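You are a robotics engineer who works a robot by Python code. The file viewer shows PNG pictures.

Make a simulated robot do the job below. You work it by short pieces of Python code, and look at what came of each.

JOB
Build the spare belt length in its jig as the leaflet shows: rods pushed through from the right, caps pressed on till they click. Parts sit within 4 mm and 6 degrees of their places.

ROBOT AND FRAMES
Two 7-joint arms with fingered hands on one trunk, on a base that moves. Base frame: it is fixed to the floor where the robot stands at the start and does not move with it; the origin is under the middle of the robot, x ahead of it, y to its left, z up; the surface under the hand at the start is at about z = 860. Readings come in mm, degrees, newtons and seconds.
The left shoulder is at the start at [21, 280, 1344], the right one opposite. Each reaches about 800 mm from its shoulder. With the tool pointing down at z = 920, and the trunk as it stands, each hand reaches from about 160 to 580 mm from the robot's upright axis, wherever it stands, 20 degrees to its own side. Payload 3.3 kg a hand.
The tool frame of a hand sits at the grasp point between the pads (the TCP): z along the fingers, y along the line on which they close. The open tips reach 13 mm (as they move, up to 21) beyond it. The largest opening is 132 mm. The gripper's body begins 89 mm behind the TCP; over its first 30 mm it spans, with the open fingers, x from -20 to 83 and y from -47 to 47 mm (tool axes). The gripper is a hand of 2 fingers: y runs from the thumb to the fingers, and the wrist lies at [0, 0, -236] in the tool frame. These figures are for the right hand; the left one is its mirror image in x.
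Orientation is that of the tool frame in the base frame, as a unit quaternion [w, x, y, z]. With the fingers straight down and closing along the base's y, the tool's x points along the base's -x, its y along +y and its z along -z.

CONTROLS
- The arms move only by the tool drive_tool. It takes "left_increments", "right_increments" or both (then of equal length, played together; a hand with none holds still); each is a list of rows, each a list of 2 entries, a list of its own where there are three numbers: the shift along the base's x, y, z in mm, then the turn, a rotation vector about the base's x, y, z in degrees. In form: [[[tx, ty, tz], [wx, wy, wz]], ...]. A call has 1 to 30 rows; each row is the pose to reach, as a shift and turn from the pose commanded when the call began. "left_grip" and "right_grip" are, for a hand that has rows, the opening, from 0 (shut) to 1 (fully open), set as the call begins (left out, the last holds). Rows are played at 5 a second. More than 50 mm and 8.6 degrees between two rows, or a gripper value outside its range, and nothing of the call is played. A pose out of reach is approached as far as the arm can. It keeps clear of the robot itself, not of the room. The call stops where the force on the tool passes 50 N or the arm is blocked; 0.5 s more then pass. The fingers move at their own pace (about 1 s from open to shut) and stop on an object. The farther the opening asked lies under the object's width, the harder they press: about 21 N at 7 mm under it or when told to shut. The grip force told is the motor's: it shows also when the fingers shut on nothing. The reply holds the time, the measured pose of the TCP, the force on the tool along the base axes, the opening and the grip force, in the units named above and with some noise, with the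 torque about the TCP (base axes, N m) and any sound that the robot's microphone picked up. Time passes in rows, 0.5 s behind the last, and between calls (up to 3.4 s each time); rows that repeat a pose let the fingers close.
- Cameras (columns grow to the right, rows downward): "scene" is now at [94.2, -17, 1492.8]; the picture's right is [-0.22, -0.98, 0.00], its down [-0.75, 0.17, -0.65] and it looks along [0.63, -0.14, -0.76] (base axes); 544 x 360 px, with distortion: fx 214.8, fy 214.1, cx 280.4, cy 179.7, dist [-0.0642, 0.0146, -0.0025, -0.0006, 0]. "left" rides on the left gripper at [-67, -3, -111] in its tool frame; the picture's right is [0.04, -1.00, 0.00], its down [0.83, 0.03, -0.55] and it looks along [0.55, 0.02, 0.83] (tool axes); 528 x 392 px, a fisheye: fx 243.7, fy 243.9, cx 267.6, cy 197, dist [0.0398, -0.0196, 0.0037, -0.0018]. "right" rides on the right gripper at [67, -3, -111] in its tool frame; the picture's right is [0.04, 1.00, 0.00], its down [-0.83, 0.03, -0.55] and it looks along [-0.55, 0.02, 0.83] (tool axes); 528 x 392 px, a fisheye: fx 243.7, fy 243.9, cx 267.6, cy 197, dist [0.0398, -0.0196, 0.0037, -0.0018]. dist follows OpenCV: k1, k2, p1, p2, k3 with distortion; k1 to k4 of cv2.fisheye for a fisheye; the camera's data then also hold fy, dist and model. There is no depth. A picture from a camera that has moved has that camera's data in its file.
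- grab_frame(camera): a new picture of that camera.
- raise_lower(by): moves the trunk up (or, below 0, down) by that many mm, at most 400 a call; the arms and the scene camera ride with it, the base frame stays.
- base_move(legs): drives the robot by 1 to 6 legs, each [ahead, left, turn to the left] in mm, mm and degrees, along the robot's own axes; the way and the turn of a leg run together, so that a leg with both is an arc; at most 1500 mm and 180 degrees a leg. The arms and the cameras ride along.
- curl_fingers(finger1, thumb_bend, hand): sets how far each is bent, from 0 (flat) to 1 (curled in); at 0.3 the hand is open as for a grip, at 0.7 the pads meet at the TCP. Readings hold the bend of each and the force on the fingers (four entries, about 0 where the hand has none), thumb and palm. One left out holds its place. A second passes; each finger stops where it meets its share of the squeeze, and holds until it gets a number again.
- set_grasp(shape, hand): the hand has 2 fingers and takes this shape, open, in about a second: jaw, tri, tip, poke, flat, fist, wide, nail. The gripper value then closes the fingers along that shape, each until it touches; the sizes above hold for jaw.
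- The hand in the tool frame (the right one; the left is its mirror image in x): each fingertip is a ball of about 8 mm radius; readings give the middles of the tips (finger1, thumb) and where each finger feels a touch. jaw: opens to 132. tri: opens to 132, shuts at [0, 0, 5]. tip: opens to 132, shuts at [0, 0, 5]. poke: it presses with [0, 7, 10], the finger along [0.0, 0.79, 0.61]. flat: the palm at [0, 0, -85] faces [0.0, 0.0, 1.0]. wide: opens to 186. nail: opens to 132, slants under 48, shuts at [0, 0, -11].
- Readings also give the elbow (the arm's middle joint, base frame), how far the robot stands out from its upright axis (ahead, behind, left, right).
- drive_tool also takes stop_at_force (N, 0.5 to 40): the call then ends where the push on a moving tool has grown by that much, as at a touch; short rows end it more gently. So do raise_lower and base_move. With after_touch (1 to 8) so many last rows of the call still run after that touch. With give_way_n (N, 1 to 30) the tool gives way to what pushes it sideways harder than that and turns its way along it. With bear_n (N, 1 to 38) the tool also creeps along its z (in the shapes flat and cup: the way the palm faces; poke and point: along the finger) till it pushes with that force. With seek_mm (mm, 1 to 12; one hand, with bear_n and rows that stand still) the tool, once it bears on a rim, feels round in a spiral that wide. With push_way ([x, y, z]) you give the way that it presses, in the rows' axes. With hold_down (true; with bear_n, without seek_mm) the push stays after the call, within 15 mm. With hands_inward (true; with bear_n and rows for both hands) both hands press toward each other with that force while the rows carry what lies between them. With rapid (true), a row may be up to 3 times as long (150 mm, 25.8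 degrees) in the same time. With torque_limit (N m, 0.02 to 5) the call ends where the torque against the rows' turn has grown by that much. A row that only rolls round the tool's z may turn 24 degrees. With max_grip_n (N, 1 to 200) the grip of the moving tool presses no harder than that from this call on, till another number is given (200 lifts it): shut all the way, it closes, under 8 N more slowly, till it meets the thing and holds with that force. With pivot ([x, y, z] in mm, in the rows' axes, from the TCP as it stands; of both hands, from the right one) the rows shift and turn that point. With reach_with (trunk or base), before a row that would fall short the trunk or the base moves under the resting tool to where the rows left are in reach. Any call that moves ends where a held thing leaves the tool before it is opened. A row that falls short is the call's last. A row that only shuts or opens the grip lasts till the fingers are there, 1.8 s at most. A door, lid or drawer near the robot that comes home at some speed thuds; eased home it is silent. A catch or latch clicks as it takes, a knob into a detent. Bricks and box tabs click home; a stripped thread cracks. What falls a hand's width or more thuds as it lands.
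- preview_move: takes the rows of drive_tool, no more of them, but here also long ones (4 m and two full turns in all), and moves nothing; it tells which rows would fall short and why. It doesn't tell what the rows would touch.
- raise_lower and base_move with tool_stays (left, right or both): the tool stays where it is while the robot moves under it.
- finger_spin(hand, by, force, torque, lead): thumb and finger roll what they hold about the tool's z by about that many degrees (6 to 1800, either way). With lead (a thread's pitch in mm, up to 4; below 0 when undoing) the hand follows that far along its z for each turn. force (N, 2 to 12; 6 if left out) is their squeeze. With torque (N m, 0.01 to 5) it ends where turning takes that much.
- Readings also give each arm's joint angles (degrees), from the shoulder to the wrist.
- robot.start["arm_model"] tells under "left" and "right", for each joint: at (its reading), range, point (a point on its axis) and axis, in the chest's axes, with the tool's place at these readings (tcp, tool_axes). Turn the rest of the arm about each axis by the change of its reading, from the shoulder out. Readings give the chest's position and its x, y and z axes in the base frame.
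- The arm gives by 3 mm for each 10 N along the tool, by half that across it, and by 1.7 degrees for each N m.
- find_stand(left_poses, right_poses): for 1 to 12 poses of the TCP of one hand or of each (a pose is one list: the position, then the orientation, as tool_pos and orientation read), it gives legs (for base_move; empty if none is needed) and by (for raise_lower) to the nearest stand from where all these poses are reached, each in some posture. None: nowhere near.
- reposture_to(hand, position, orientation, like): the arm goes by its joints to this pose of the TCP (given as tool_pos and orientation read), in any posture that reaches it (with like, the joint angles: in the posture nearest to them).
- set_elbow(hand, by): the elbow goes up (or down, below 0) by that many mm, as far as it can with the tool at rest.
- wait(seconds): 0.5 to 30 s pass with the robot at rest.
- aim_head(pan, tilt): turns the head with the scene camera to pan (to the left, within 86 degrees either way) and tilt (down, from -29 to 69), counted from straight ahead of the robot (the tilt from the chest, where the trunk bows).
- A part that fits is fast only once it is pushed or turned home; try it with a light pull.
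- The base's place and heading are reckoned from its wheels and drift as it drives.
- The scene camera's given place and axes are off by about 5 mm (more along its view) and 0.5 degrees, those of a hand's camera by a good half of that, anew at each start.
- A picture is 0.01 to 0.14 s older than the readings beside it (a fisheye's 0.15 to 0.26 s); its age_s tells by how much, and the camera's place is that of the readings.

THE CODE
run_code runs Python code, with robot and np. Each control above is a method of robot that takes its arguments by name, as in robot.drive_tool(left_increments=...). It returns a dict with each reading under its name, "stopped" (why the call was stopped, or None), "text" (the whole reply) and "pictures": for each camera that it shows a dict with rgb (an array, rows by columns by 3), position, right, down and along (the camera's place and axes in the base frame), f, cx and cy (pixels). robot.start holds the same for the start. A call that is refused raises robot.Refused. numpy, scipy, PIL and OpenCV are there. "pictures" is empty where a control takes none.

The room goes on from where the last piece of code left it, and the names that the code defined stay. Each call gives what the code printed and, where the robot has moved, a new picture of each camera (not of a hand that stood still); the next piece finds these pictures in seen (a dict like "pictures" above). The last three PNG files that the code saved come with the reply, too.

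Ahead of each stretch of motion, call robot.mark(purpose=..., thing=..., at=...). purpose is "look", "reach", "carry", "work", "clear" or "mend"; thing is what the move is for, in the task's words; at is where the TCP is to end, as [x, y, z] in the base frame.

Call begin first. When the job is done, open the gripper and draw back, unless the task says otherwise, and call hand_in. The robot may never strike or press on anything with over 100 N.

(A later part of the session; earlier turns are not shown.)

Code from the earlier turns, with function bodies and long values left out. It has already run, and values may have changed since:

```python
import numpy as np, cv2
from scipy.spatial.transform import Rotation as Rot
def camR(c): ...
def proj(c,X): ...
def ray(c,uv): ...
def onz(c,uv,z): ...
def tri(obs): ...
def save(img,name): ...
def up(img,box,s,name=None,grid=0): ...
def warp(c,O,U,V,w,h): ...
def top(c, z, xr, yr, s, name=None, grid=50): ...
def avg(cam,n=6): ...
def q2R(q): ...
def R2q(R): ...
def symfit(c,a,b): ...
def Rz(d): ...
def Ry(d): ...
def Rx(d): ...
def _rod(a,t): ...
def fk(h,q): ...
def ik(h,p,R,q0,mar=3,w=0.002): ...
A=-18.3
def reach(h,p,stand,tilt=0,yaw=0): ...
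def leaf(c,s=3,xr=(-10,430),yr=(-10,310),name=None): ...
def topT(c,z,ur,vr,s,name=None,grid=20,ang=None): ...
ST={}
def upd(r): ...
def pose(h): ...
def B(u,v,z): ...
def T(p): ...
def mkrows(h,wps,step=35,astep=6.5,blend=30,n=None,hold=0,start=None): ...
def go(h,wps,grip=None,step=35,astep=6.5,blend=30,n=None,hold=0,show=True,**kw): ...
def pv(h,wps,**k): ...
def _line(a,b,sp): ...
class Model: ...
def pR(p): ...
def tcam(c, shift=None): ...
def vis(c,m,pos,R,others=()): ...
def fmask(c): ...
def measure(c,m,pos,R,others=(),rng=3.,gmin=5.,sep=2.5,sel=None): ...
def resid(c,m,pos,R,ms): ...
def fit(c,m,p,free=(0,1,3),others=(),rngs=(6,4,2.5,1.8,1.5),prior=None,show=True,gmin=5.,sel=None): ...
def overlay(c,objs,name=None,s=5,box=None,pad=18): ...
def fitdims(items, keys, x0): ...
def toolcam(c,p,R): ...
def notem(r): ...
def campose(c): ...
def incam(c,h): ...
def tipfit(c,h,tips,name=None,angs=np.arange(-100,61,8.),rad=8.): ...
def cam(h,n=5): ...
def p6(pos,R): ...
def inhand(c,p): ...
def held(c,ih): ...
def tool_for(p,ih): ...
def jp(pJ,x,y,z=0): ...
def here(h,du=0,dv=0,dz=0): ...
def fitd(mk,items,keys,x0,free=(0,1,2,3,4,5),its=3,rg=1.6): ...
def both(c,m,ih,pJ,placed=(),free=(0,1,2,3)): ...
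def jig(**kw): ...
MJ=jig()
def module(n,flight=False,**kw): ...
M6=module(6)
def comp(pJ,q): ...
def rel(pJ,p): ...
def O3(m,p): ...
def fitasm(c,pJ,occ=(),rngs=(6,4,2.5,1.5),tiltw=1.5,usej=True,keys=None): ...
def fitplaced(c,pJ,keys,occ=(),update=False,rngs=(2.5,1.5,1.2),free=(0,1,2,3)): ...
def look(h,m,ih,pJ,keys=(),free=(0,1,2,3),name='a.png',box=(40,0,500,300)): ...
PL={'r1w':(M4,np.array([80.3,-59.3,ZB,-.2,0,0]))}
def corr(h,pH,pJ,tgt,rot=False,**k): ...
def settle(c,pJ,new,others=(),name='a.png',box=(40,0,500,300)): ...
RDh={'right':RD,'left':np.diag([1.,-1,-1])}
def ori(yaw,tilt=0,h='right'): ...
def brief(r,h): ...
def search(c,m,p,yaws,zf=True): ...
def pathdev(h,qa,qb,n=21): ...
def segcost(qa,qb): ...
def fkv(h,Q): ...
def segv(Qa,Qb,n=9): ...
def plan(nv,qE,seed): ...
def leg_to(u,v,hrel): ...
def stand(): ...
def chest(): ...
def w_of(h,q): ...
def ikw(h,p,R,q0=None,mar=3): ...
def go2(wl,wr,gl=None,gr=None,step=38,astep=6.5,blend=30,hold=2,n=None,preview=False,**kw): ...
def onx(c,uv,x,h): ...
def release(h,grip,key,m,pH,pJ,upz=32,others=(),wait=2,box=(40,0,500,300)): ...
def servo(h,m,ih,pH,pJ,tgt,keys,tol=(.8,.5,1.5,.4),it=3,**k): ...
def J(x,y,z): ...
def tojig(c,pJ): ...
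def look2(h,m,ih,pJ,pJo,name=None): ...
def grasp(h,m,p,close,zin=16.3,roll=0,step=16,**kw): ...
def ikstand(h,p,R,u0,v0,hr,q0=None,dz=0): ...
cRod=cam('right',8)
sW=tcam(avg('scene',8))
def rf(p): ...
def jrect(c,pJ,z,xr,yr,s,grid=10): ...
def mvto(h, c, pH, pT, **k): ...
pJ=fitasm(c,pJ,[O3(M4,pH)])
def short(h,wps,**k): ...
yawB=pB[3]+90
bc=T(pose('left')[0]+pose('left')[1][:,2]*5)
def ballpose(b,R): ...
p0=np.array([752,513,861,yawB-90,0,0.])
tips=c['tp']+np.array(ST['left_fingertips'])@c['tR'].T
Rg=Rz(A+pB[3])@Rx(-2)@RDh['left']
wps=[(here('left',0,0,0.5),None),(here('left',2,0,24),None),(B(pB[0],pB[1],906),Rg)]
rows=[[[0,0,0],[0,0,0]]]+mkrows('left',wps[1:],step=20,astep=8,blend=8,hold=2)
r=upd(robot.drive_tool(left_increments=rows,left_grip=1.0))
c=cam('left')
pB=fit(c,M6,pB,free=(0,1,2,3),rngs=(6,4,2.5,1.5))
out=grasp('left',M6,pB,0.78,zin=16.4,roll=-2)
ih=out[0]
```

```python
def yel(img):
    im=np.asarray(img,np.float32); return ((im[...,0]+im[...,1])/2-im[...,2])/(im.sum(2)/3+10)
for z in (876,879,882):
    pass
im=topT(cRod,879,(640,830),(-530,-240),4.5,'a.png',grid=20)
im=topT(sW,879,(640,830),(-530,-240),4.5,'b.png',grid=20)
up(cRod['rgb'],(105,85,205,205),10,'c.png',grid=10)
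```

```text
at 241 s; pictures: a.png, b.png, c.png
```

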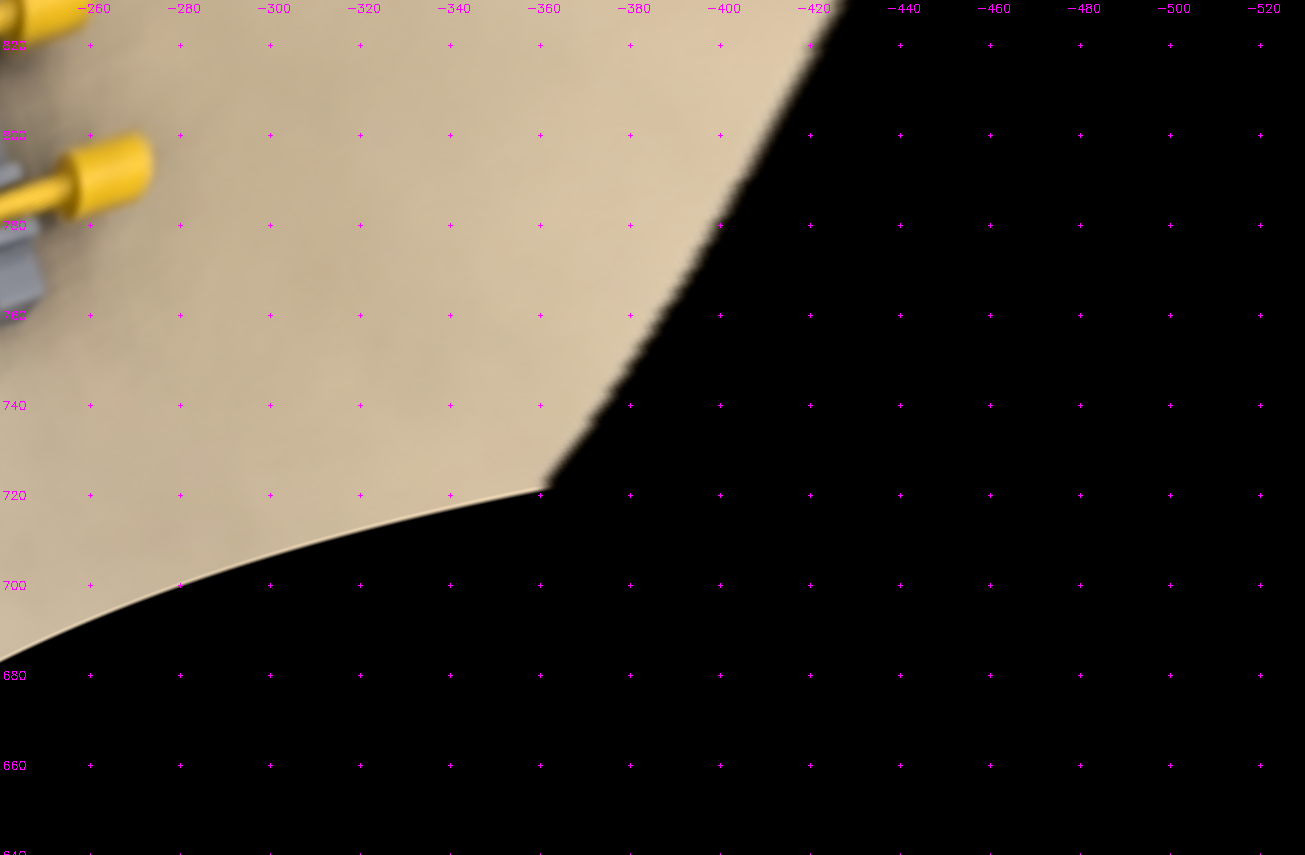

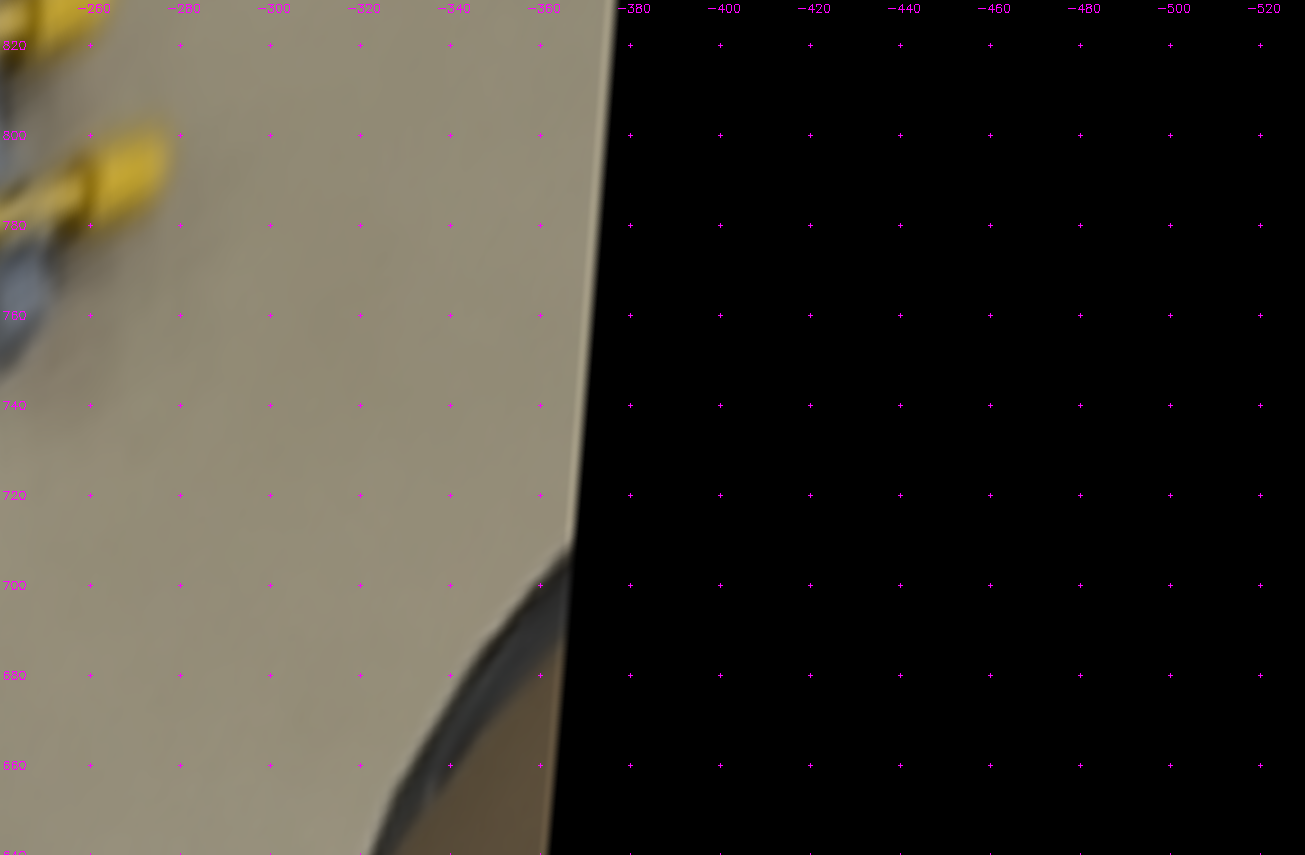

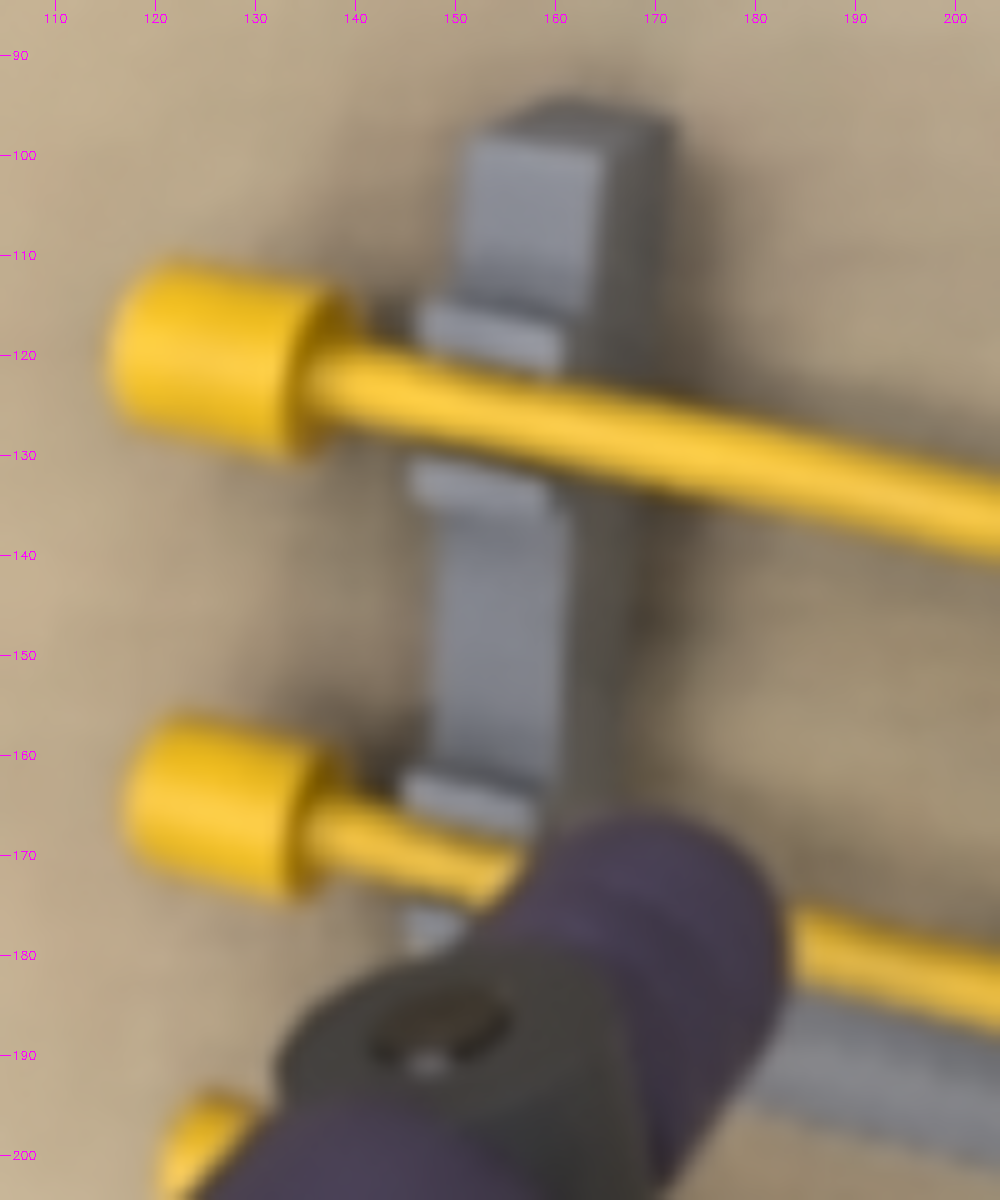

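```python
top(cRod,879,(640,830),(-530,-240),4.5,'a.png',grid=20)
top(sW,879,(640,830),(-530,-240),4.5,'b.png',grid=20)
sD2=tcam(avg('scene',8))
top(sD2,879,(640,830),(-530,-240),4.5,'c.png',grid=20)
```

```text
at 241 s; pictures: a.png, b.png, c.png
```

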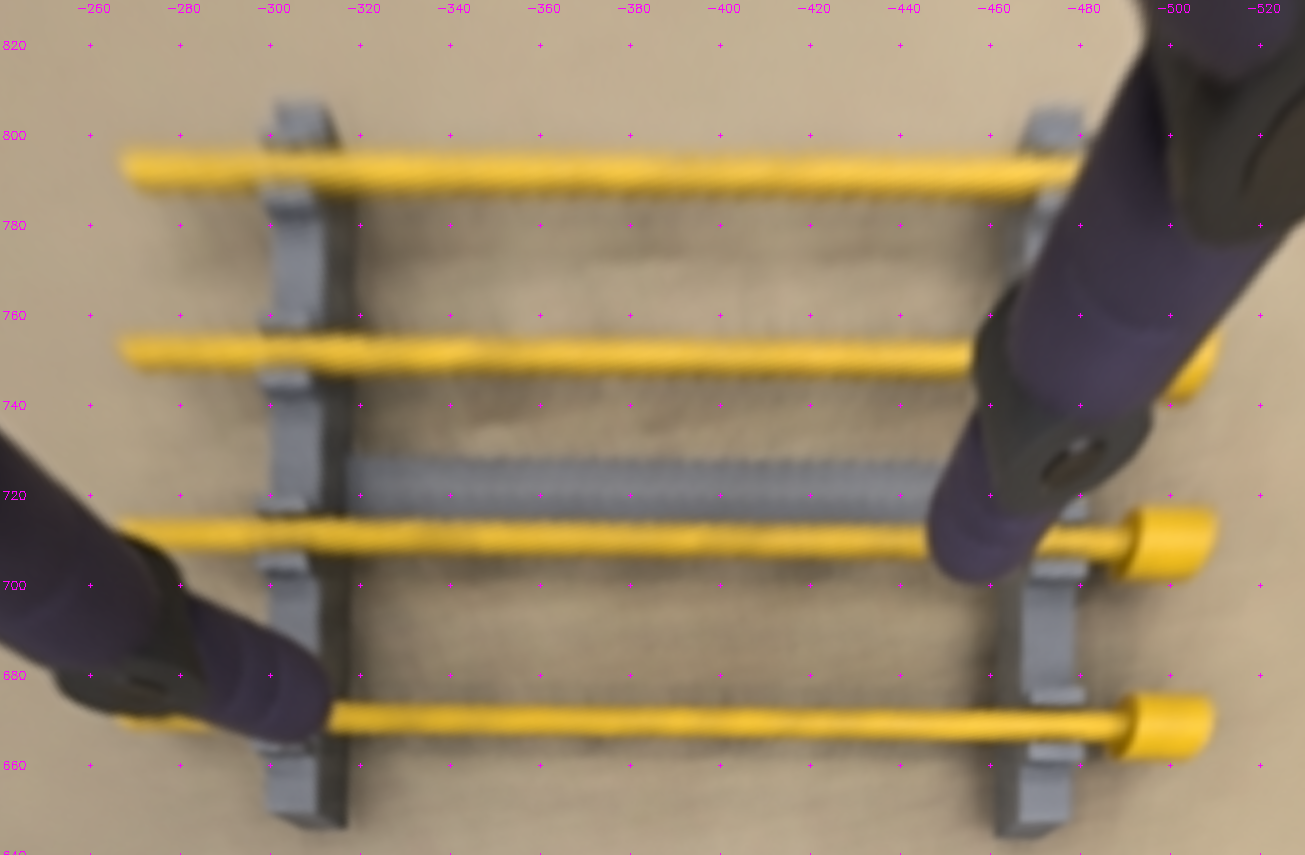

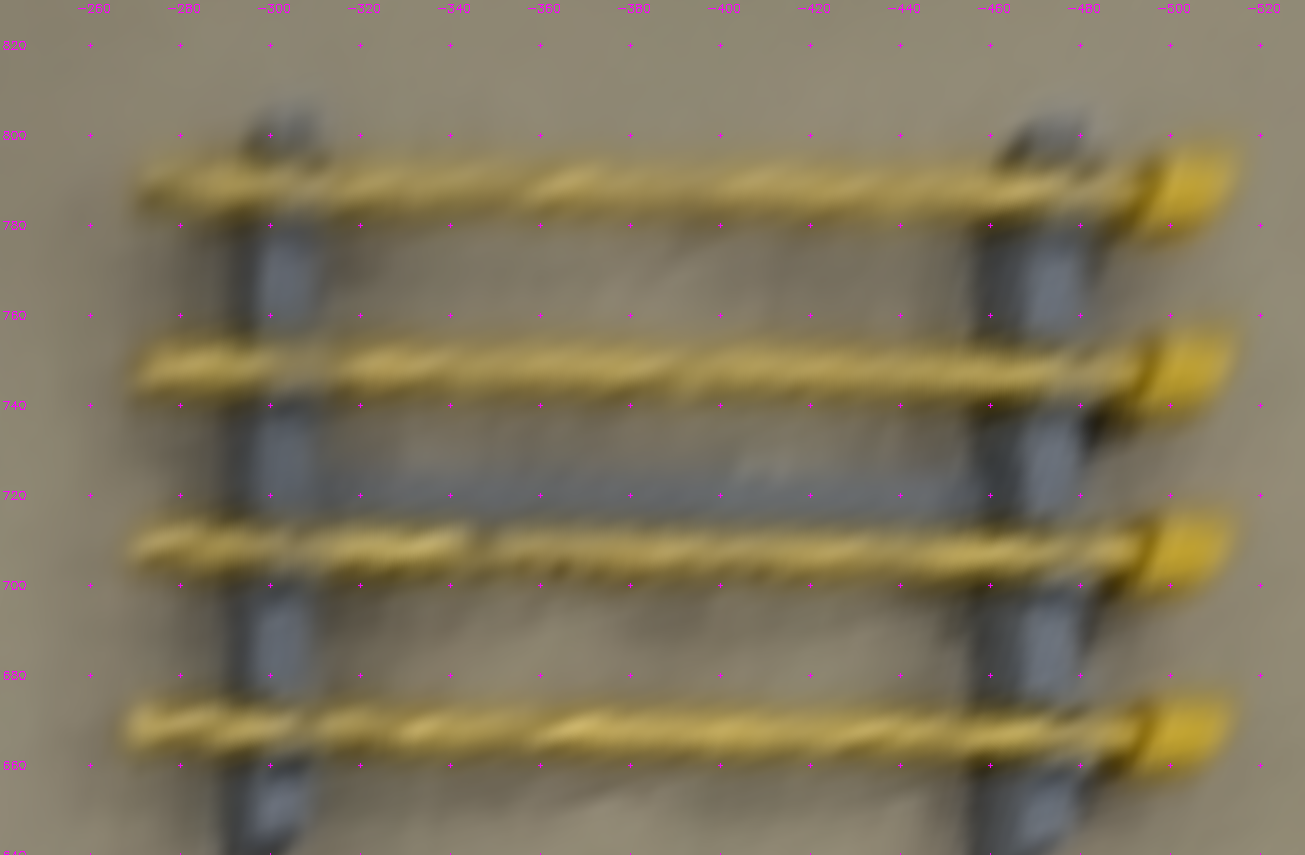

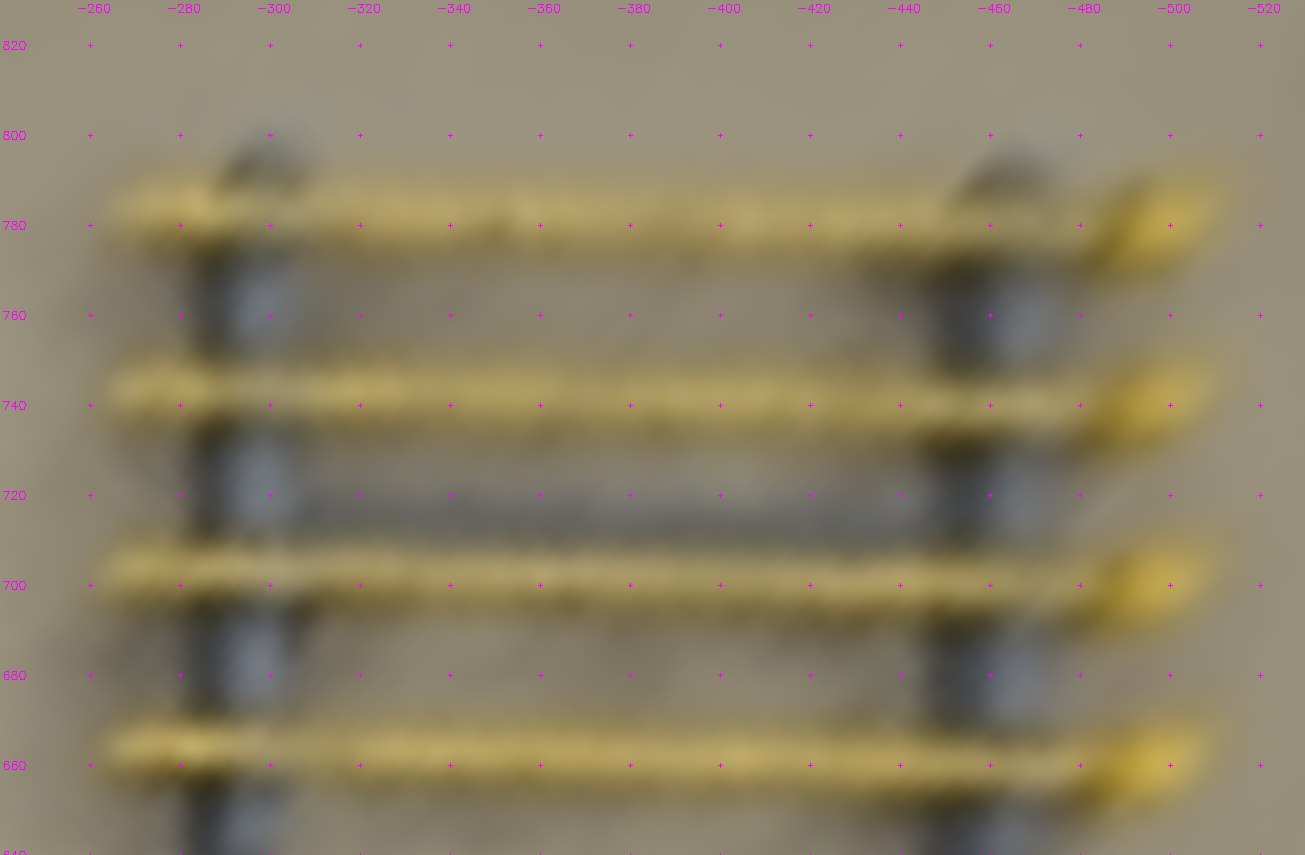

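```python
def vmap(S):
    s0=stand(); Q=Rz(s0[2]-S[2])
    def f(p,R):
        q=Q@(np.array(p,float)-np.array([S[0],S[1],0]))+np.array([s0[0],s0[1],0])
        return (B(*q),None if R is None else Q@R)
    return f
def longpv(h,wps):
    p0,R0=pose(h); rows=[]; Rl=R0
    for p,R in wps:
        if R is not None: Rl=R
        rows.append([[float(x) for x in p-p0],[float(x) for x in np.degrees(Rot.from_matrix(Rl@R0.T).as_rotvec())]])
    return robot.preview_move(**{h+'_increments':rows})['text'].split('\n')[0][:170]
def Rrod(t,yaw=89.0): return Rz(A)@Ry(-t)@Rz(yaw)@RDh['right']
for S in ([195,-110,10],[195,-130,15],[195,-110,20],[195,-150,20]):
    f=vmap(S); print(S)
    for ur,uh,t in ((669,445,0),(709,485,0),(749,525,0),(789,565,0),(789,565,12),(789,565,20)):
        w=[f([ur,-404,930],Rrod(t)),f([ur,-404,886],None),f([ur,-404,925],None),f([uh,-275,925],Rrod(0)),f([uh,-148,922],None),f([uh,-250,950],None)]
        print('  ',ur,t,longpv('right',w))
    tb=tool_for([425.5,12,980,-1.2,0,0],ih); w=[(here('left',0,0,60),None),f(T(tb[0]),tb[1]),f(T(tb[0])-[0,0,62],None)]
    print('   left',longpv('left',w))
```

```text
[195, -110, 10]
   669 0 every row is in reach
   709 0 every row is in reach
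   749 0 every row is in reach
   789 0 right hand would fall short: row 1, 2, 3 (row 1: joint 3 at its end (1 is at the shoulder); short by 5.0 mm and 0.0 degrees; another posture of the arm reaches the last p
   789 12 every row is in reach
   789 20 every row is in reach
   left every row is in reach
[195, -130, 15]
   669 0 right hand would fall short: row 4 (row 4: joint 3, 4 at its end (1 is at the shoulder); short by 8.0 mm and 0.0 degrees; another posture of the arm reaches the last pose
   709 0 every row is in reach
   749 0 every row is in reach
   789 0 every row is in reach
   789 12 every row is in reach
   789 20 every row is in reach
   left every row is in reach
[195, -110, 20]
   669 0 right hand would fall short: row 4, 5, 6 (row 4: joint 4 at its end (1 is at the shoulder); short by 74.0 mm and 0.0 degrees; the last pose is in reach with the trunk mov
   709 0 right hand would fall short: row 4, 6 (row 4: joint 3, 4 at its end (1 is at the shoulder); short by 7.0 mm and 0.0 degrees; the last pose is in reach with the trunk move
   749 0 every row is in reach
   789 0 every row is in reach
   789 12 every row is in reach
   789 20 every row is in reach
   left every row is in reach
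[195, -150, 20]
   669 0 right hand would fall short: row 4, 6 (row 4: joint 3, 4 at its end (1 is at the shoulder); short by 31.0 mm and 1.0 degrees; the last pose is in reach with the trunk mov
   709 0 every row is in reach
   749 0 every row is in reach
   789 0 every row is in reach
   789 12 every row is in reach
   789 20 every row is in reach
   left every row is in reach
at 241 s; pictures: scene
```

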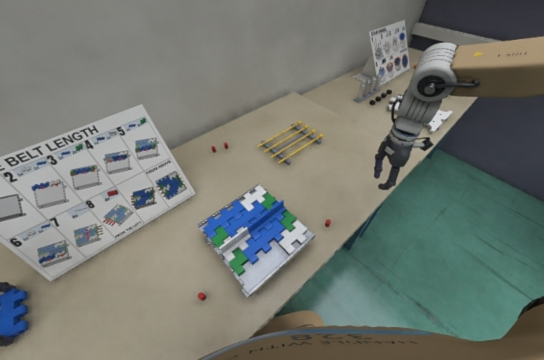

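```python
Es=np.array([195.,-120.,8.]); f=vmap(Es)
for ur,uh,t in ((669,445,0),(709,485,0),(749,525,8),(789,565,15)):
    w=[f([ur,-404,930],Rrod(t)),f([ur,-404,886],None),f([ur,-404,925],None),f([uh,-280,925],Rrod(0)),f([uh,-148,922],None),f([uh,-260,950],None)]
    print('  ',ur,t,longpv('right',w))
pt=jp(pJ,-80.3,40.6,0); pt[4:]=0; pt[2]=980
tb=tool_for(pt,ih); fin=f(T(tb[0]),tb[1])
wps=[(here('left',-4,0,40),None),(B(670,400,960),Rz(A-75)@RDh['left']),fin]
t_=short('left',wps+[(fin[0]-B(0,0,62),None)]); print(t_, leg_to(*Es))
if t_.startswith('every'):
    robot.mark(purpose='carry',thing='flat blue belt module',at=[float(x) for x in tb[0]-B(0,0,58)])
    r=go('left',wps,blend=35)
    r=upd(robot.base_move(legs=[leg_to(*Es)])); brief(r,'both'); print(stand())
    c=cam('left')
    pH=fit(c,M6,held(c,ih),free=(0,1,2,3,4,5),rngs=(4,3,2,1.5))
    pJ0=np.array(pJ); pJ0[4:]=0
    pJn=fitasm(c,pJ0,[O3(M6,pH)],rngs=(10,7,5,3,2,1.5))
    print(rel(pJn,pH).round(2), inhand(c,pH)[0].round(2))
    overlay(c,[(M6,pH),(MJ,pJn)]+[(PL[k][0],comp(pJn,PL[k][1])) for k in PL],'a.png',box=(60,40,480,340))
```

```text
669 0 every row is in reach
   709 0 every row is in reach
   749 8 every row is in reach
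   789 15 every row is in reach
every row is in reach [56.42010245964892, -288.1630743960288, 39.0]
left uvz [458.7 125.8 996.9] ypr [-40.8   0.1  -1.9] F [ 0.4  1.2 -1.2] M [ 0.    0.02 -0.03] w 116.7 gf 10.1 tips [[-0.3, 65.1, 5.7], [0.3, -65.6, 5.7]] q [112.7, 8.7, -104.0, 130.5, -66.2, 9.2, 111.7]
   stopped: None ['clock: 245.7']
left uvz [422.7  16.5 996.9] ypr [-1.7  0.  -1.9] F [-0.4  1.3 -0.6] M [-0.03  0.04  0.02] w 116.7 gf 9.7 tips [[0.7, 64.0, 5.5], [0.3, -65.6, 5.7]] q [112.7, 8.8, -104.0, 130.7, -66.2, 9.1, 111.8]
right uvz [ 656.7 -436.6  965.9] ypr [86.7  0.2 -0.1] F [ 0.1  0.3 -0.3] M [-0.03 -0.01 -0.01] w 21.2 gf 0.1 tips [[0.0, 18.8, 6.1], [-1.1, -18.9, 4.7]] q [112.7, 43.3, -127.6, 92.2, -67.3, 14.6, -32.2]
   stopped: None ['clock: 248.1']
[ 193.2 -116.5    7.6]
fit [423.92  16.99 980.68  -1.44  -0.57  -0.48] n 228 med|r| 0.36 in 0.64
asm [503.39 -29.54 909.17  -1.43  -0.51   0.19] n 615 med 0.2
[-79.97  44.77  72.07  -0.    -0.06  -0.66] [ 1.2  -1.09 16.2 ]
at 248 s; pictures: scene, right, left, a.png
```

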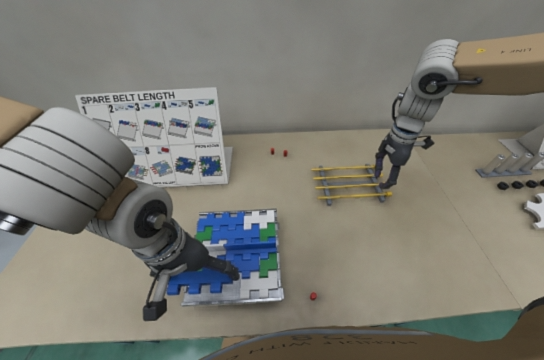

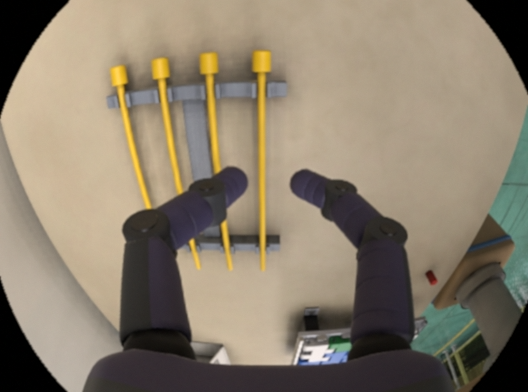

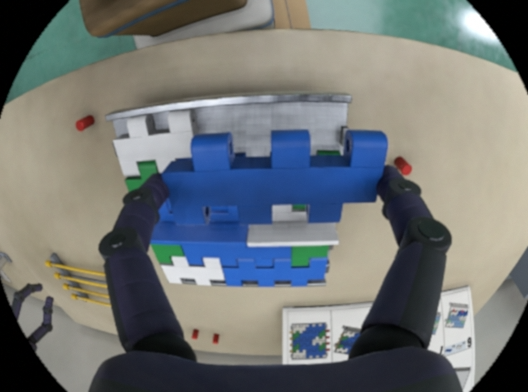

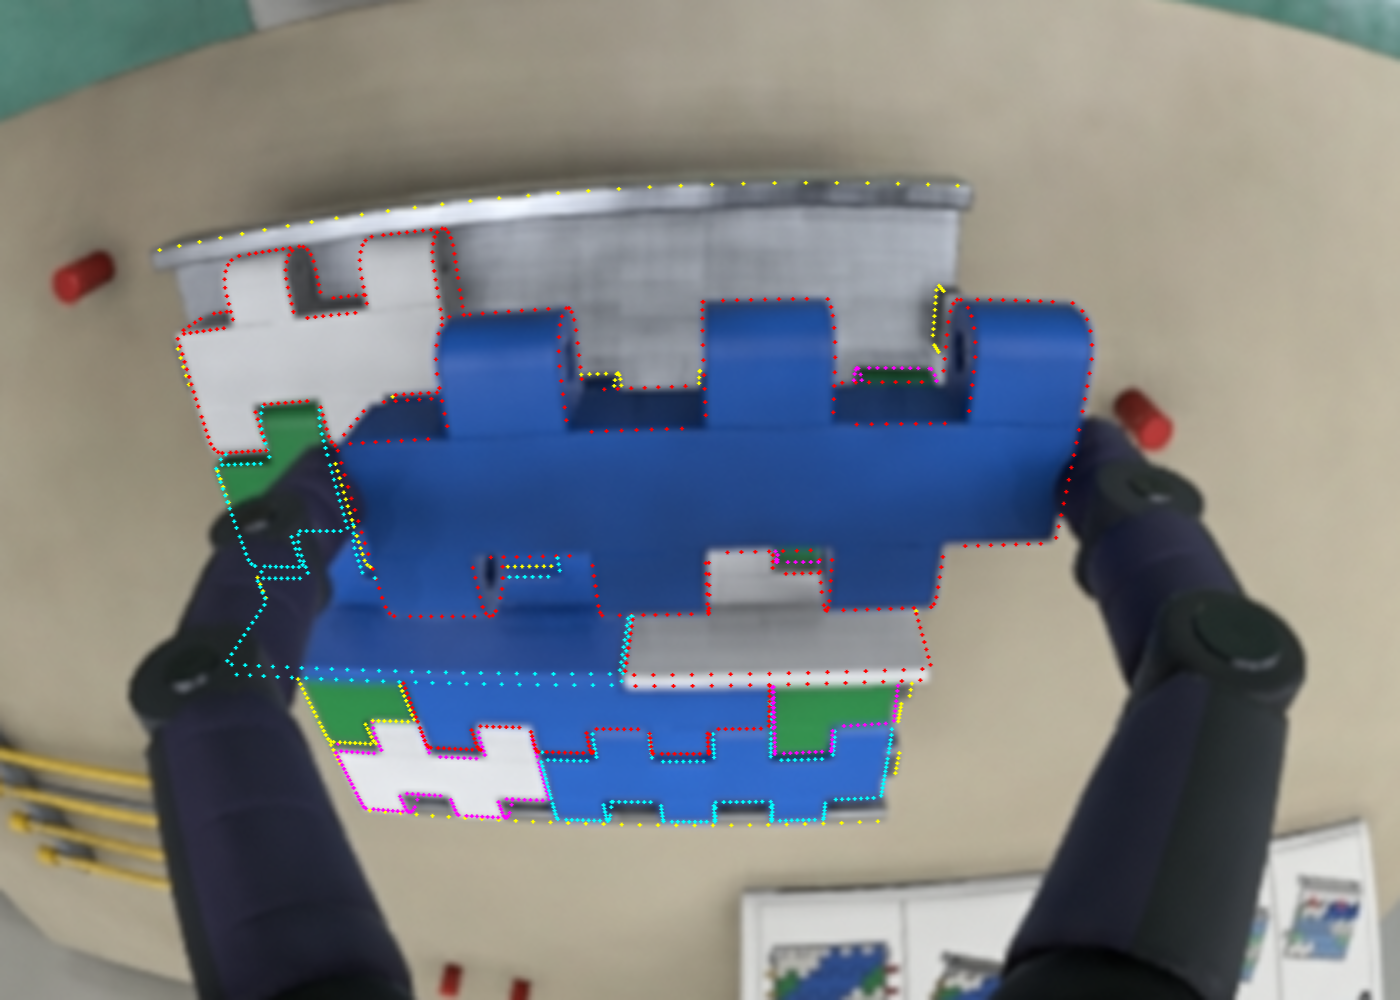

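```python
pJ=pJn; ih=inhand(c,pH); cRodE=cam('right',8)
mvto('left',c,pH,comp(pJ,[-80.4,40.6,21.5,0,0,-1.8]),step=18)
c,pH,pJ,o=look('left',M6,ih,pJ,['r4gl','r4b','r5w'],free=(0,1,2,3,4,5),box=(100,70,440,280))
```

```text
cmd [ -0.05  -3.68 -50.58] rot [-1.13  0.09 -0.01]
left uvz [423.8  13.1 945.7] ypr [-1.9  0.3 -3. ] F [ 0.5 -0.1 -0.3] M [-0.01  0.02 -0.05] w 116.7 gf 10.1 tips [[0.7, 64.0, 5.5], [0.3, -65.6, 5.7]] q [104.3, 7.2, -109.8, 127.6, -64.8, -0.7, 108.4]
   stopped: None ['clock: 249.5']
fit [425.03  13.4  929.65  -1.58  -0.85  -1.48] n 203 med|r| 0.27 in 0.77
asm [504.8  -30.48 909.5   -1.46  -0.25   0.17] n 614 med 0.2
held [-80.77  41.9   20.37  -0.12  -0.6   -1.66] inhand [ 1.29 -1.13 16.  ]
   r4gl [-39.99  79.69   1.42  -0.45   0.     0.  ] n 32
   r4b [-38.1    0.34   0.44   0.45   0.     0.  ] n 64
   r5w [-80.81 -58.58   1.6    0.15   0.     0.  ] n 124
at 250 s; pictures: scene, left, a.png
```

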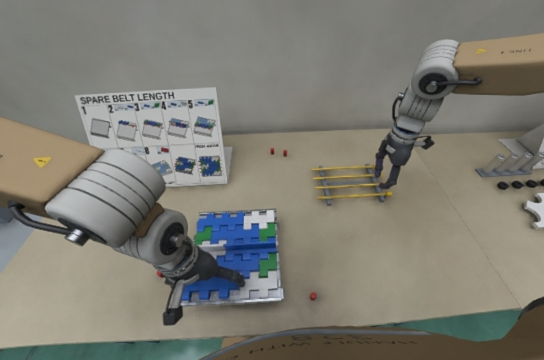

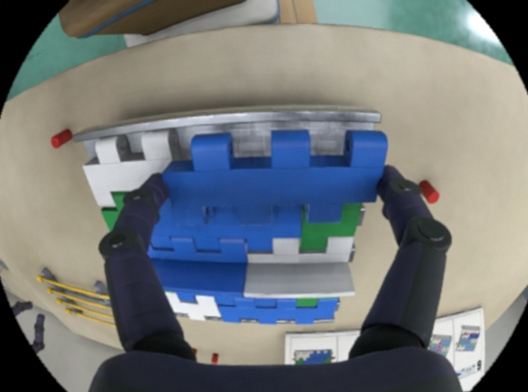

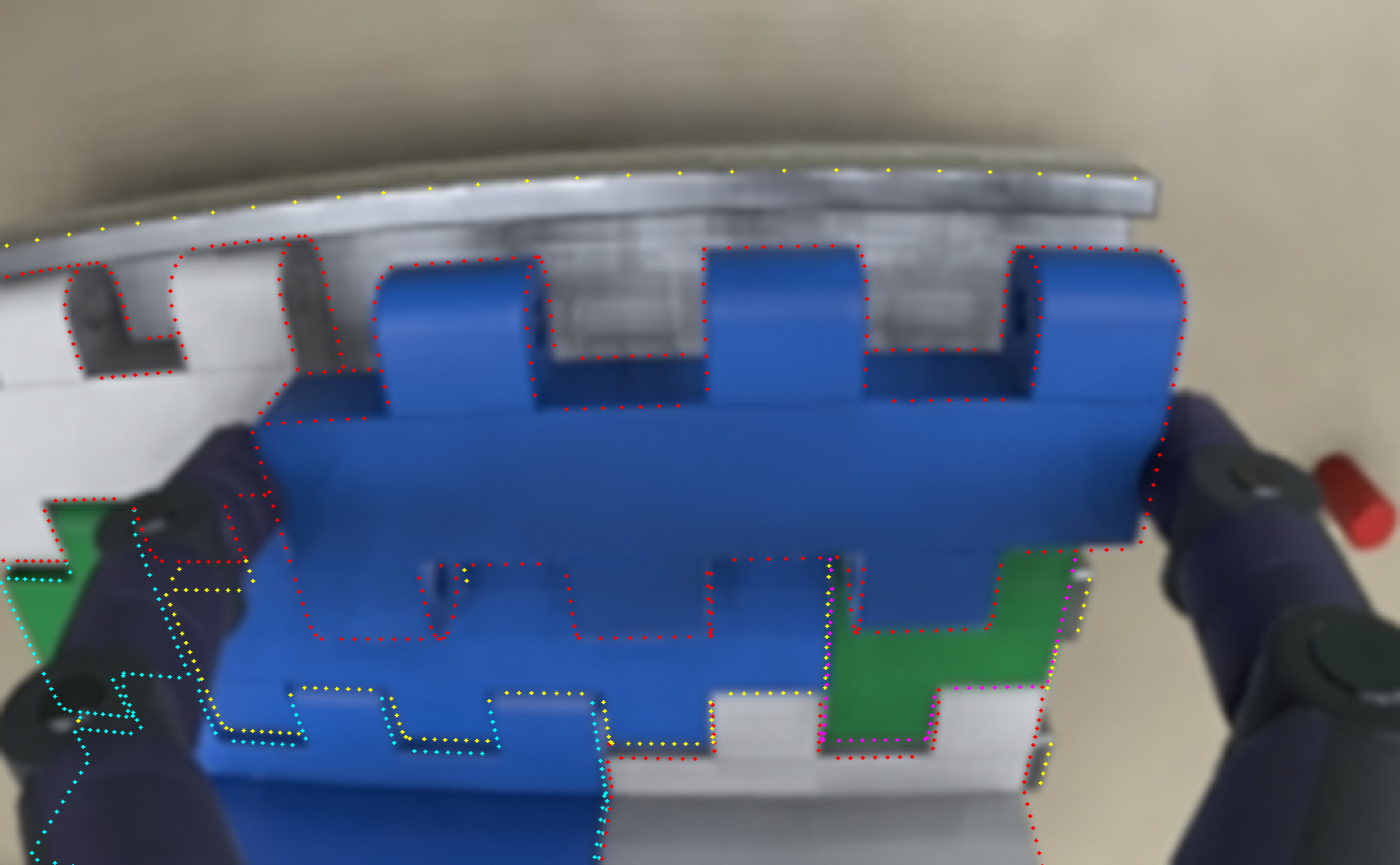

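```python
ih=inhand(c,pH); PL['r4gl']=(PL['r4gl'][0],np.array([-40,79.8,1,-1.1,0,0]))
corr('left',pH,pJ,[-80.6,40.5,19.8,0],rot=False,n=2,hold=3)
c,pH,pJ,o=look('left',M6,ih,pJ,['r4gl','r4b','r5w'],free=(0,1,2,3,4,5),box=(100,70,440,280),name=None)
```

```text
cmd [ 0.14 -1.41 -0.58] dyaw 0
left uvz [423.   11.9 945. ] ypr [-1.9  0.3 -3. ] F [-0.1 -0.  -0.9] M [-0.02 -0.04  0.02] w 116.7 gf 10.3 tips [[0.7, 64.0, 5.5], [0.3, -65.6, 5.7]] q [104.3, 6.9, -109.6, 127.5, -64.8, -0.7, 108.6]
   stopped: None ['clock: 250.6']
fit [424.29  12.26 928.9   -1.48  -0.83  -1.35] n 202 med|r| 0.29 in 0.78
asm [504.25 -29.96 908.47  -1.49  -0.22   0.22] n 615 med 0.22
held [-80.94  40.22  20.58   0.01  -0.6   -1.57] inhand [ 1.32 -1.2  16.05]
   r4gl [-40.04  79.55   1.43   0.64   0.01   0.01] n 28
   r4b [-38.3    0.56   0.7    0.62   0.     0.  ] n 67
   r5w [-80.76 -58.57   1.62   0.21   0.     0.  ] n 121
at 251 s; pictures: scene
```

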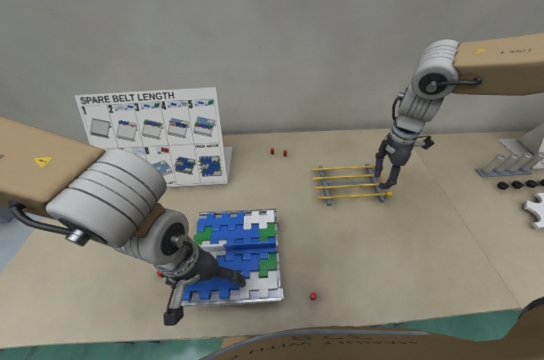

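```python
ih=inhand(c,pH)
corr('left',pH,pJ,[-80.6,40.45,12.3,0],rot=False,n=4,hold=3,stop_at_force=3)
c,pH,pJ,o=look('left',M6,ih,pJ,['r4gl','r4b','r5w'],free=(0,1,2,3,4,5),box=(100,70,440,280))
print(ST.get('left_mean force'))
```

```text
cmd [ 0.38  0.26 -8.28] dyaw 0
left uvz [423.5  10.1 940.9] ypr [-1.9  0.3 -3.1] F [ 0.   0.3 -0.3] M [-0.04 -0.   -0.02] w 116.6 gf 9.2 tips [[0.7, 64.0, 5.5], [0.3, -65.6, 5.7]] q [103.4, 6.8, -110.2, 126.9, -64.7, -1.6, 108.0]
   stopped: stopped in row 4 (left hand): the force on the tool changed by as much as was asked; the commanded pose now lies on the row's line, as far along as the tool got ['clock: 252.0', "stopped in row 4 (left hand): the force on the tool changed by as much as was asked; the commanded pose now lies on the row's line, as far along as the tool got"]
fit [424.75  10.34 925.16  -1.54  -1.06  -1.85] n 218 med|r| 0.27 in 0.76
asm [503.81 -31.34 909.63  -1.43  -0.2    0.27] n 604 med 0.22
held [-80.02  39.76  15.62  -0.1   -0.86  -2.11] inhand [ 1.26 -1.12 15.7 ]
   r4gl [-40.02  79.73   1.3   -0.04   0.     0.  ] n 30
   r4b [-37.41   0.59   0.34  -0.04   0.     0.  ] n 68
   r5w [-80.76 -58.74   1.45   0.1    0.     0.  ] n 122
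[-0.13, 0.03, -0.87]
at 252 s; pictures: scene, left, a.png
```

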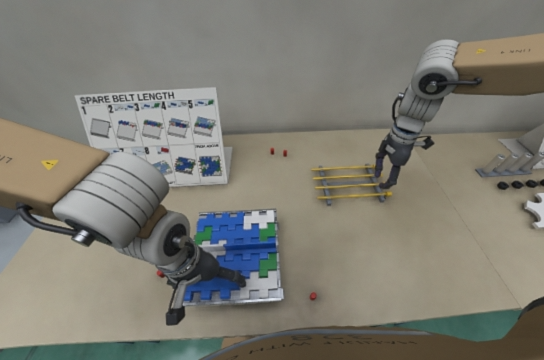

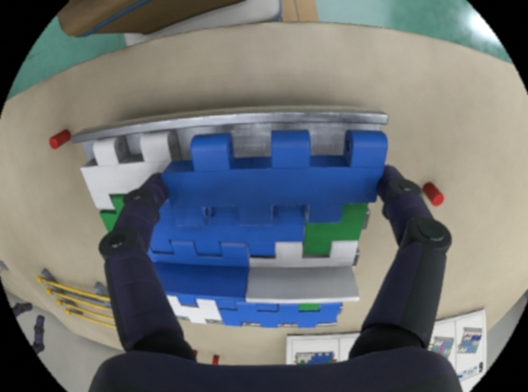

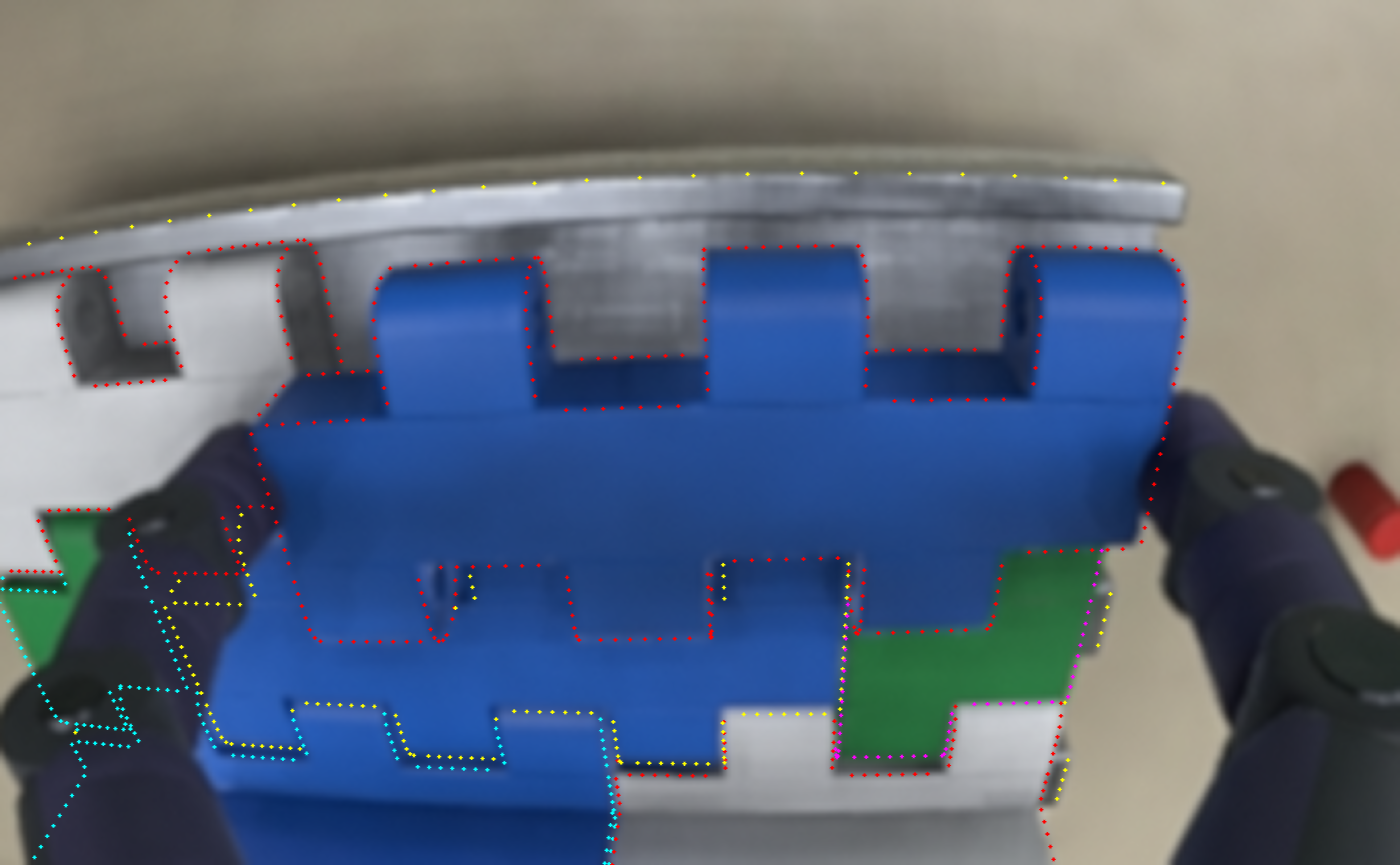

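```python
ih=inhand(c,pH)
d=[B(-0.3,0.8,0),B(-0.4,1.15,-0.3),B(-0.4,1.15,-1.6),B(-0.4,1.15,-3.2)]
rows=[[[float(x) for x in v],[0,0,0]] for v in d]; rows+=[rows[-1]]*3
r=upd(robot.drive_tool(left_increments=rows,stop_at_force=3)); brief(r,'left')
c,pH,pJ,o=look('left',M6,ih,pJ,['r4gl','r4b','r5w'],free=(0,1,2,3,4,5),box=(100,70,440,280))
print(ST.get('left_mean force'))
```

```text
left uvz [423.9  13.1 937.4] ypr [-1.9  0.3 -2.8] F [ 0.2 -0.8 -0.5] M [-0.02 -0.02 -0.01] w 116.6 gf 9.8 tips [[0.7, 64.0, 5.5], [0.3, -65.6, 5.7]] q [103.0, 6.9, -110.5, 126.8, -64.7, -2.0, 107.7]
   stopped: None ['clock: 253.6']
fit [425.16  13.58 921.58  -1.54  -1.17  -1.46] n 213 med|r| 0.27 in 0.76
asm [504.17 -29.68 908.82  -1.46  -0.18   0.31] n 643 med 0.24
held [-80.04  41.3   12.79  -0.07  -0.98  -1.77] inhand [ 1.3  -1.34 15.77]
   r4gl [-40.26  79.81   1.2   -1.28  -0.    -0.  ] n 31
   r4b [-37.71   0.25   0.44   0.4    0.     0.  ] n 69
   r5w [-80.78 -58.68   1.5    0.06   0.     0.  ] n 126
[-0.09, -0.83, -0.49]
at 254 s; pictures: scene, a.png
```

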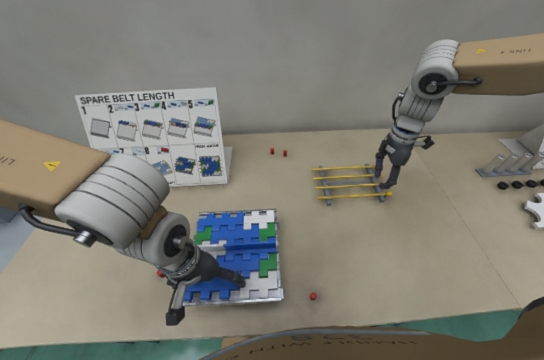

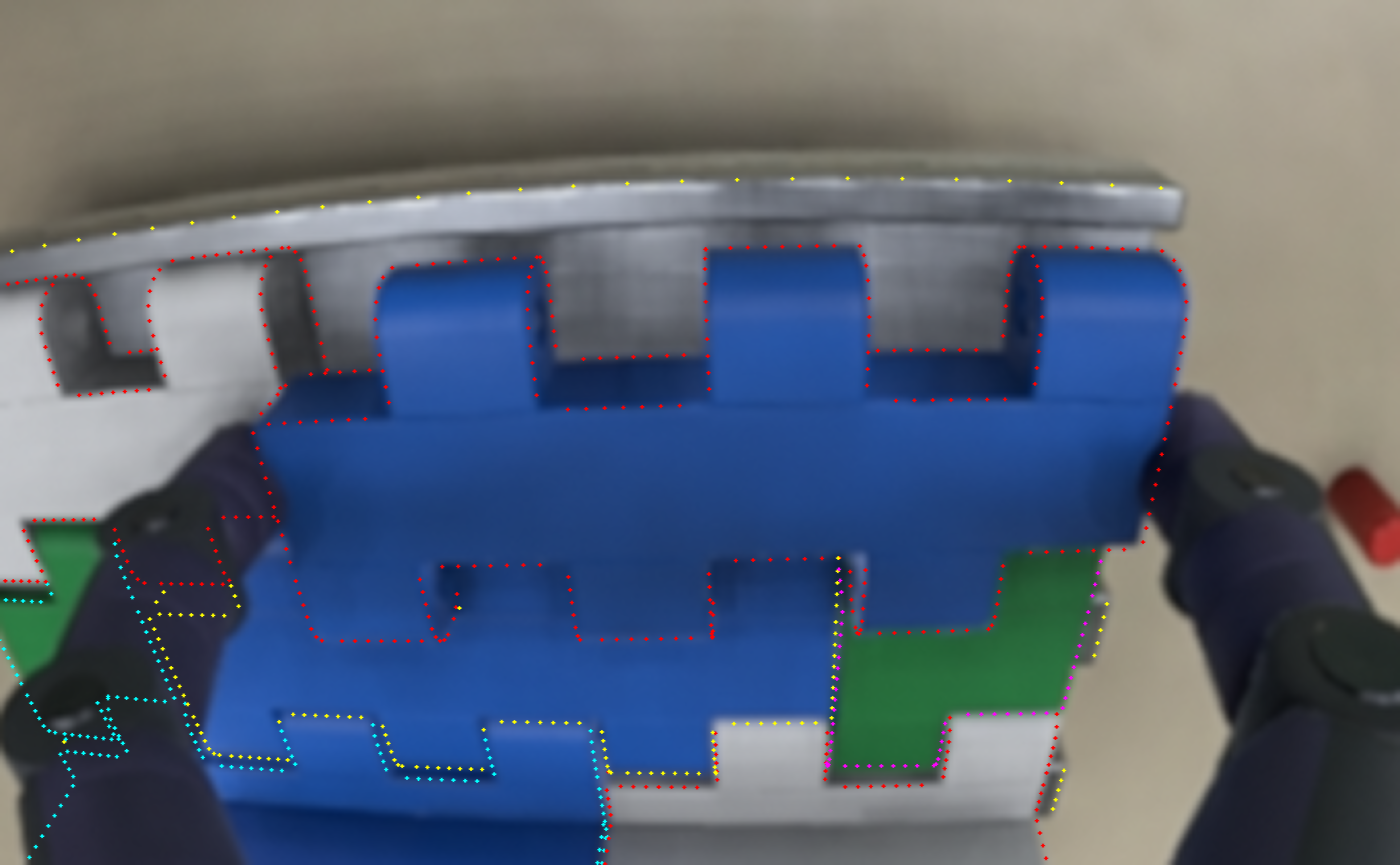

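```python
ih=inhand(c,pH)
corr('left',pH,pJ,[-80.2,40.5,12.2,0],rot=False,n=1,hold=2,stop_at_force=3)
c,pH,pJ,o=look('left',M6,ih,pJ,[],free=(0,1,2,3,4,5),name=None)
q=rel(pJ,pH); print(ST.get('left_mean force'))
if 39.9<q[1]<40.9 and q[2]<13.5:
    out=release('left',0.96,'r5b',M6,pH,pJ,upz=32,others=['r4gl','r5w'],box=(80,70,440,290))
    print(PL['r5b'][1])
```

```text
cmd [-0.18 -0.79 -0.6 ] dyaw 0
left uvz [422.6  12.7 937. ] ypr [-1.9  0.3 -2.8] F [ 0.   0.4 -0.6] M [-0.02  0.03  0.02] w 116.6 gf 10.0 tips [[0.7, 64.0, 5.5], [0.3, -65.6, 5.7]] q [102.9, 6.7, -110.5, 126.8, -64.7, -2.1, 107.9]
   stopped: None ['clock: 254.4']
fit [423.76  13.4  921.2   -1.53  -1.09  -1.33] n 213 med|r| 0.27 in 0.8
asm [503.61 -29.37 908.74  -1.42  -0.23   0.3 ] n 634 med 0.22
held [-80.83  40.85  12.57  -0.1   -0.86  -1.63] inhand [ 1.25 -1.5  15.74]
[0.18, 0.41, -0.65]
left uvz [425.   12.4 968.3] ypr [-1.9  0.3 -2.8] F [-0.2  0.1  0.1] M [0.03 0.02 0.  ] w 126.7 gf 0.1 tips [[-0.7, 71.1, 5.1], [0.2, -71.8, 4.7]] q [107.4, 8.0, -106.4, 128.9, -66.0, 3.5, 109.8]
   stopped: None ['clock: 256.6']
asm [504.91 -29.49 908.66  -1.42   0.     0.34] n 724 med 0.19
   r5b [-80.27  40.54   0.75   0.37   0.    -0.  ] n 198
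   r4gl [-40.    80.06   1.11  -1.15  -0.     0.  ] n 33
   r5w [-80.95 -58.96   1.33  -0.2   -0.     0.  ] n 119
[-80.27027621  40.54492621   1.           0.37089569   0.           0.        ]
at 257 s; pictures: scene, left, a.png
```

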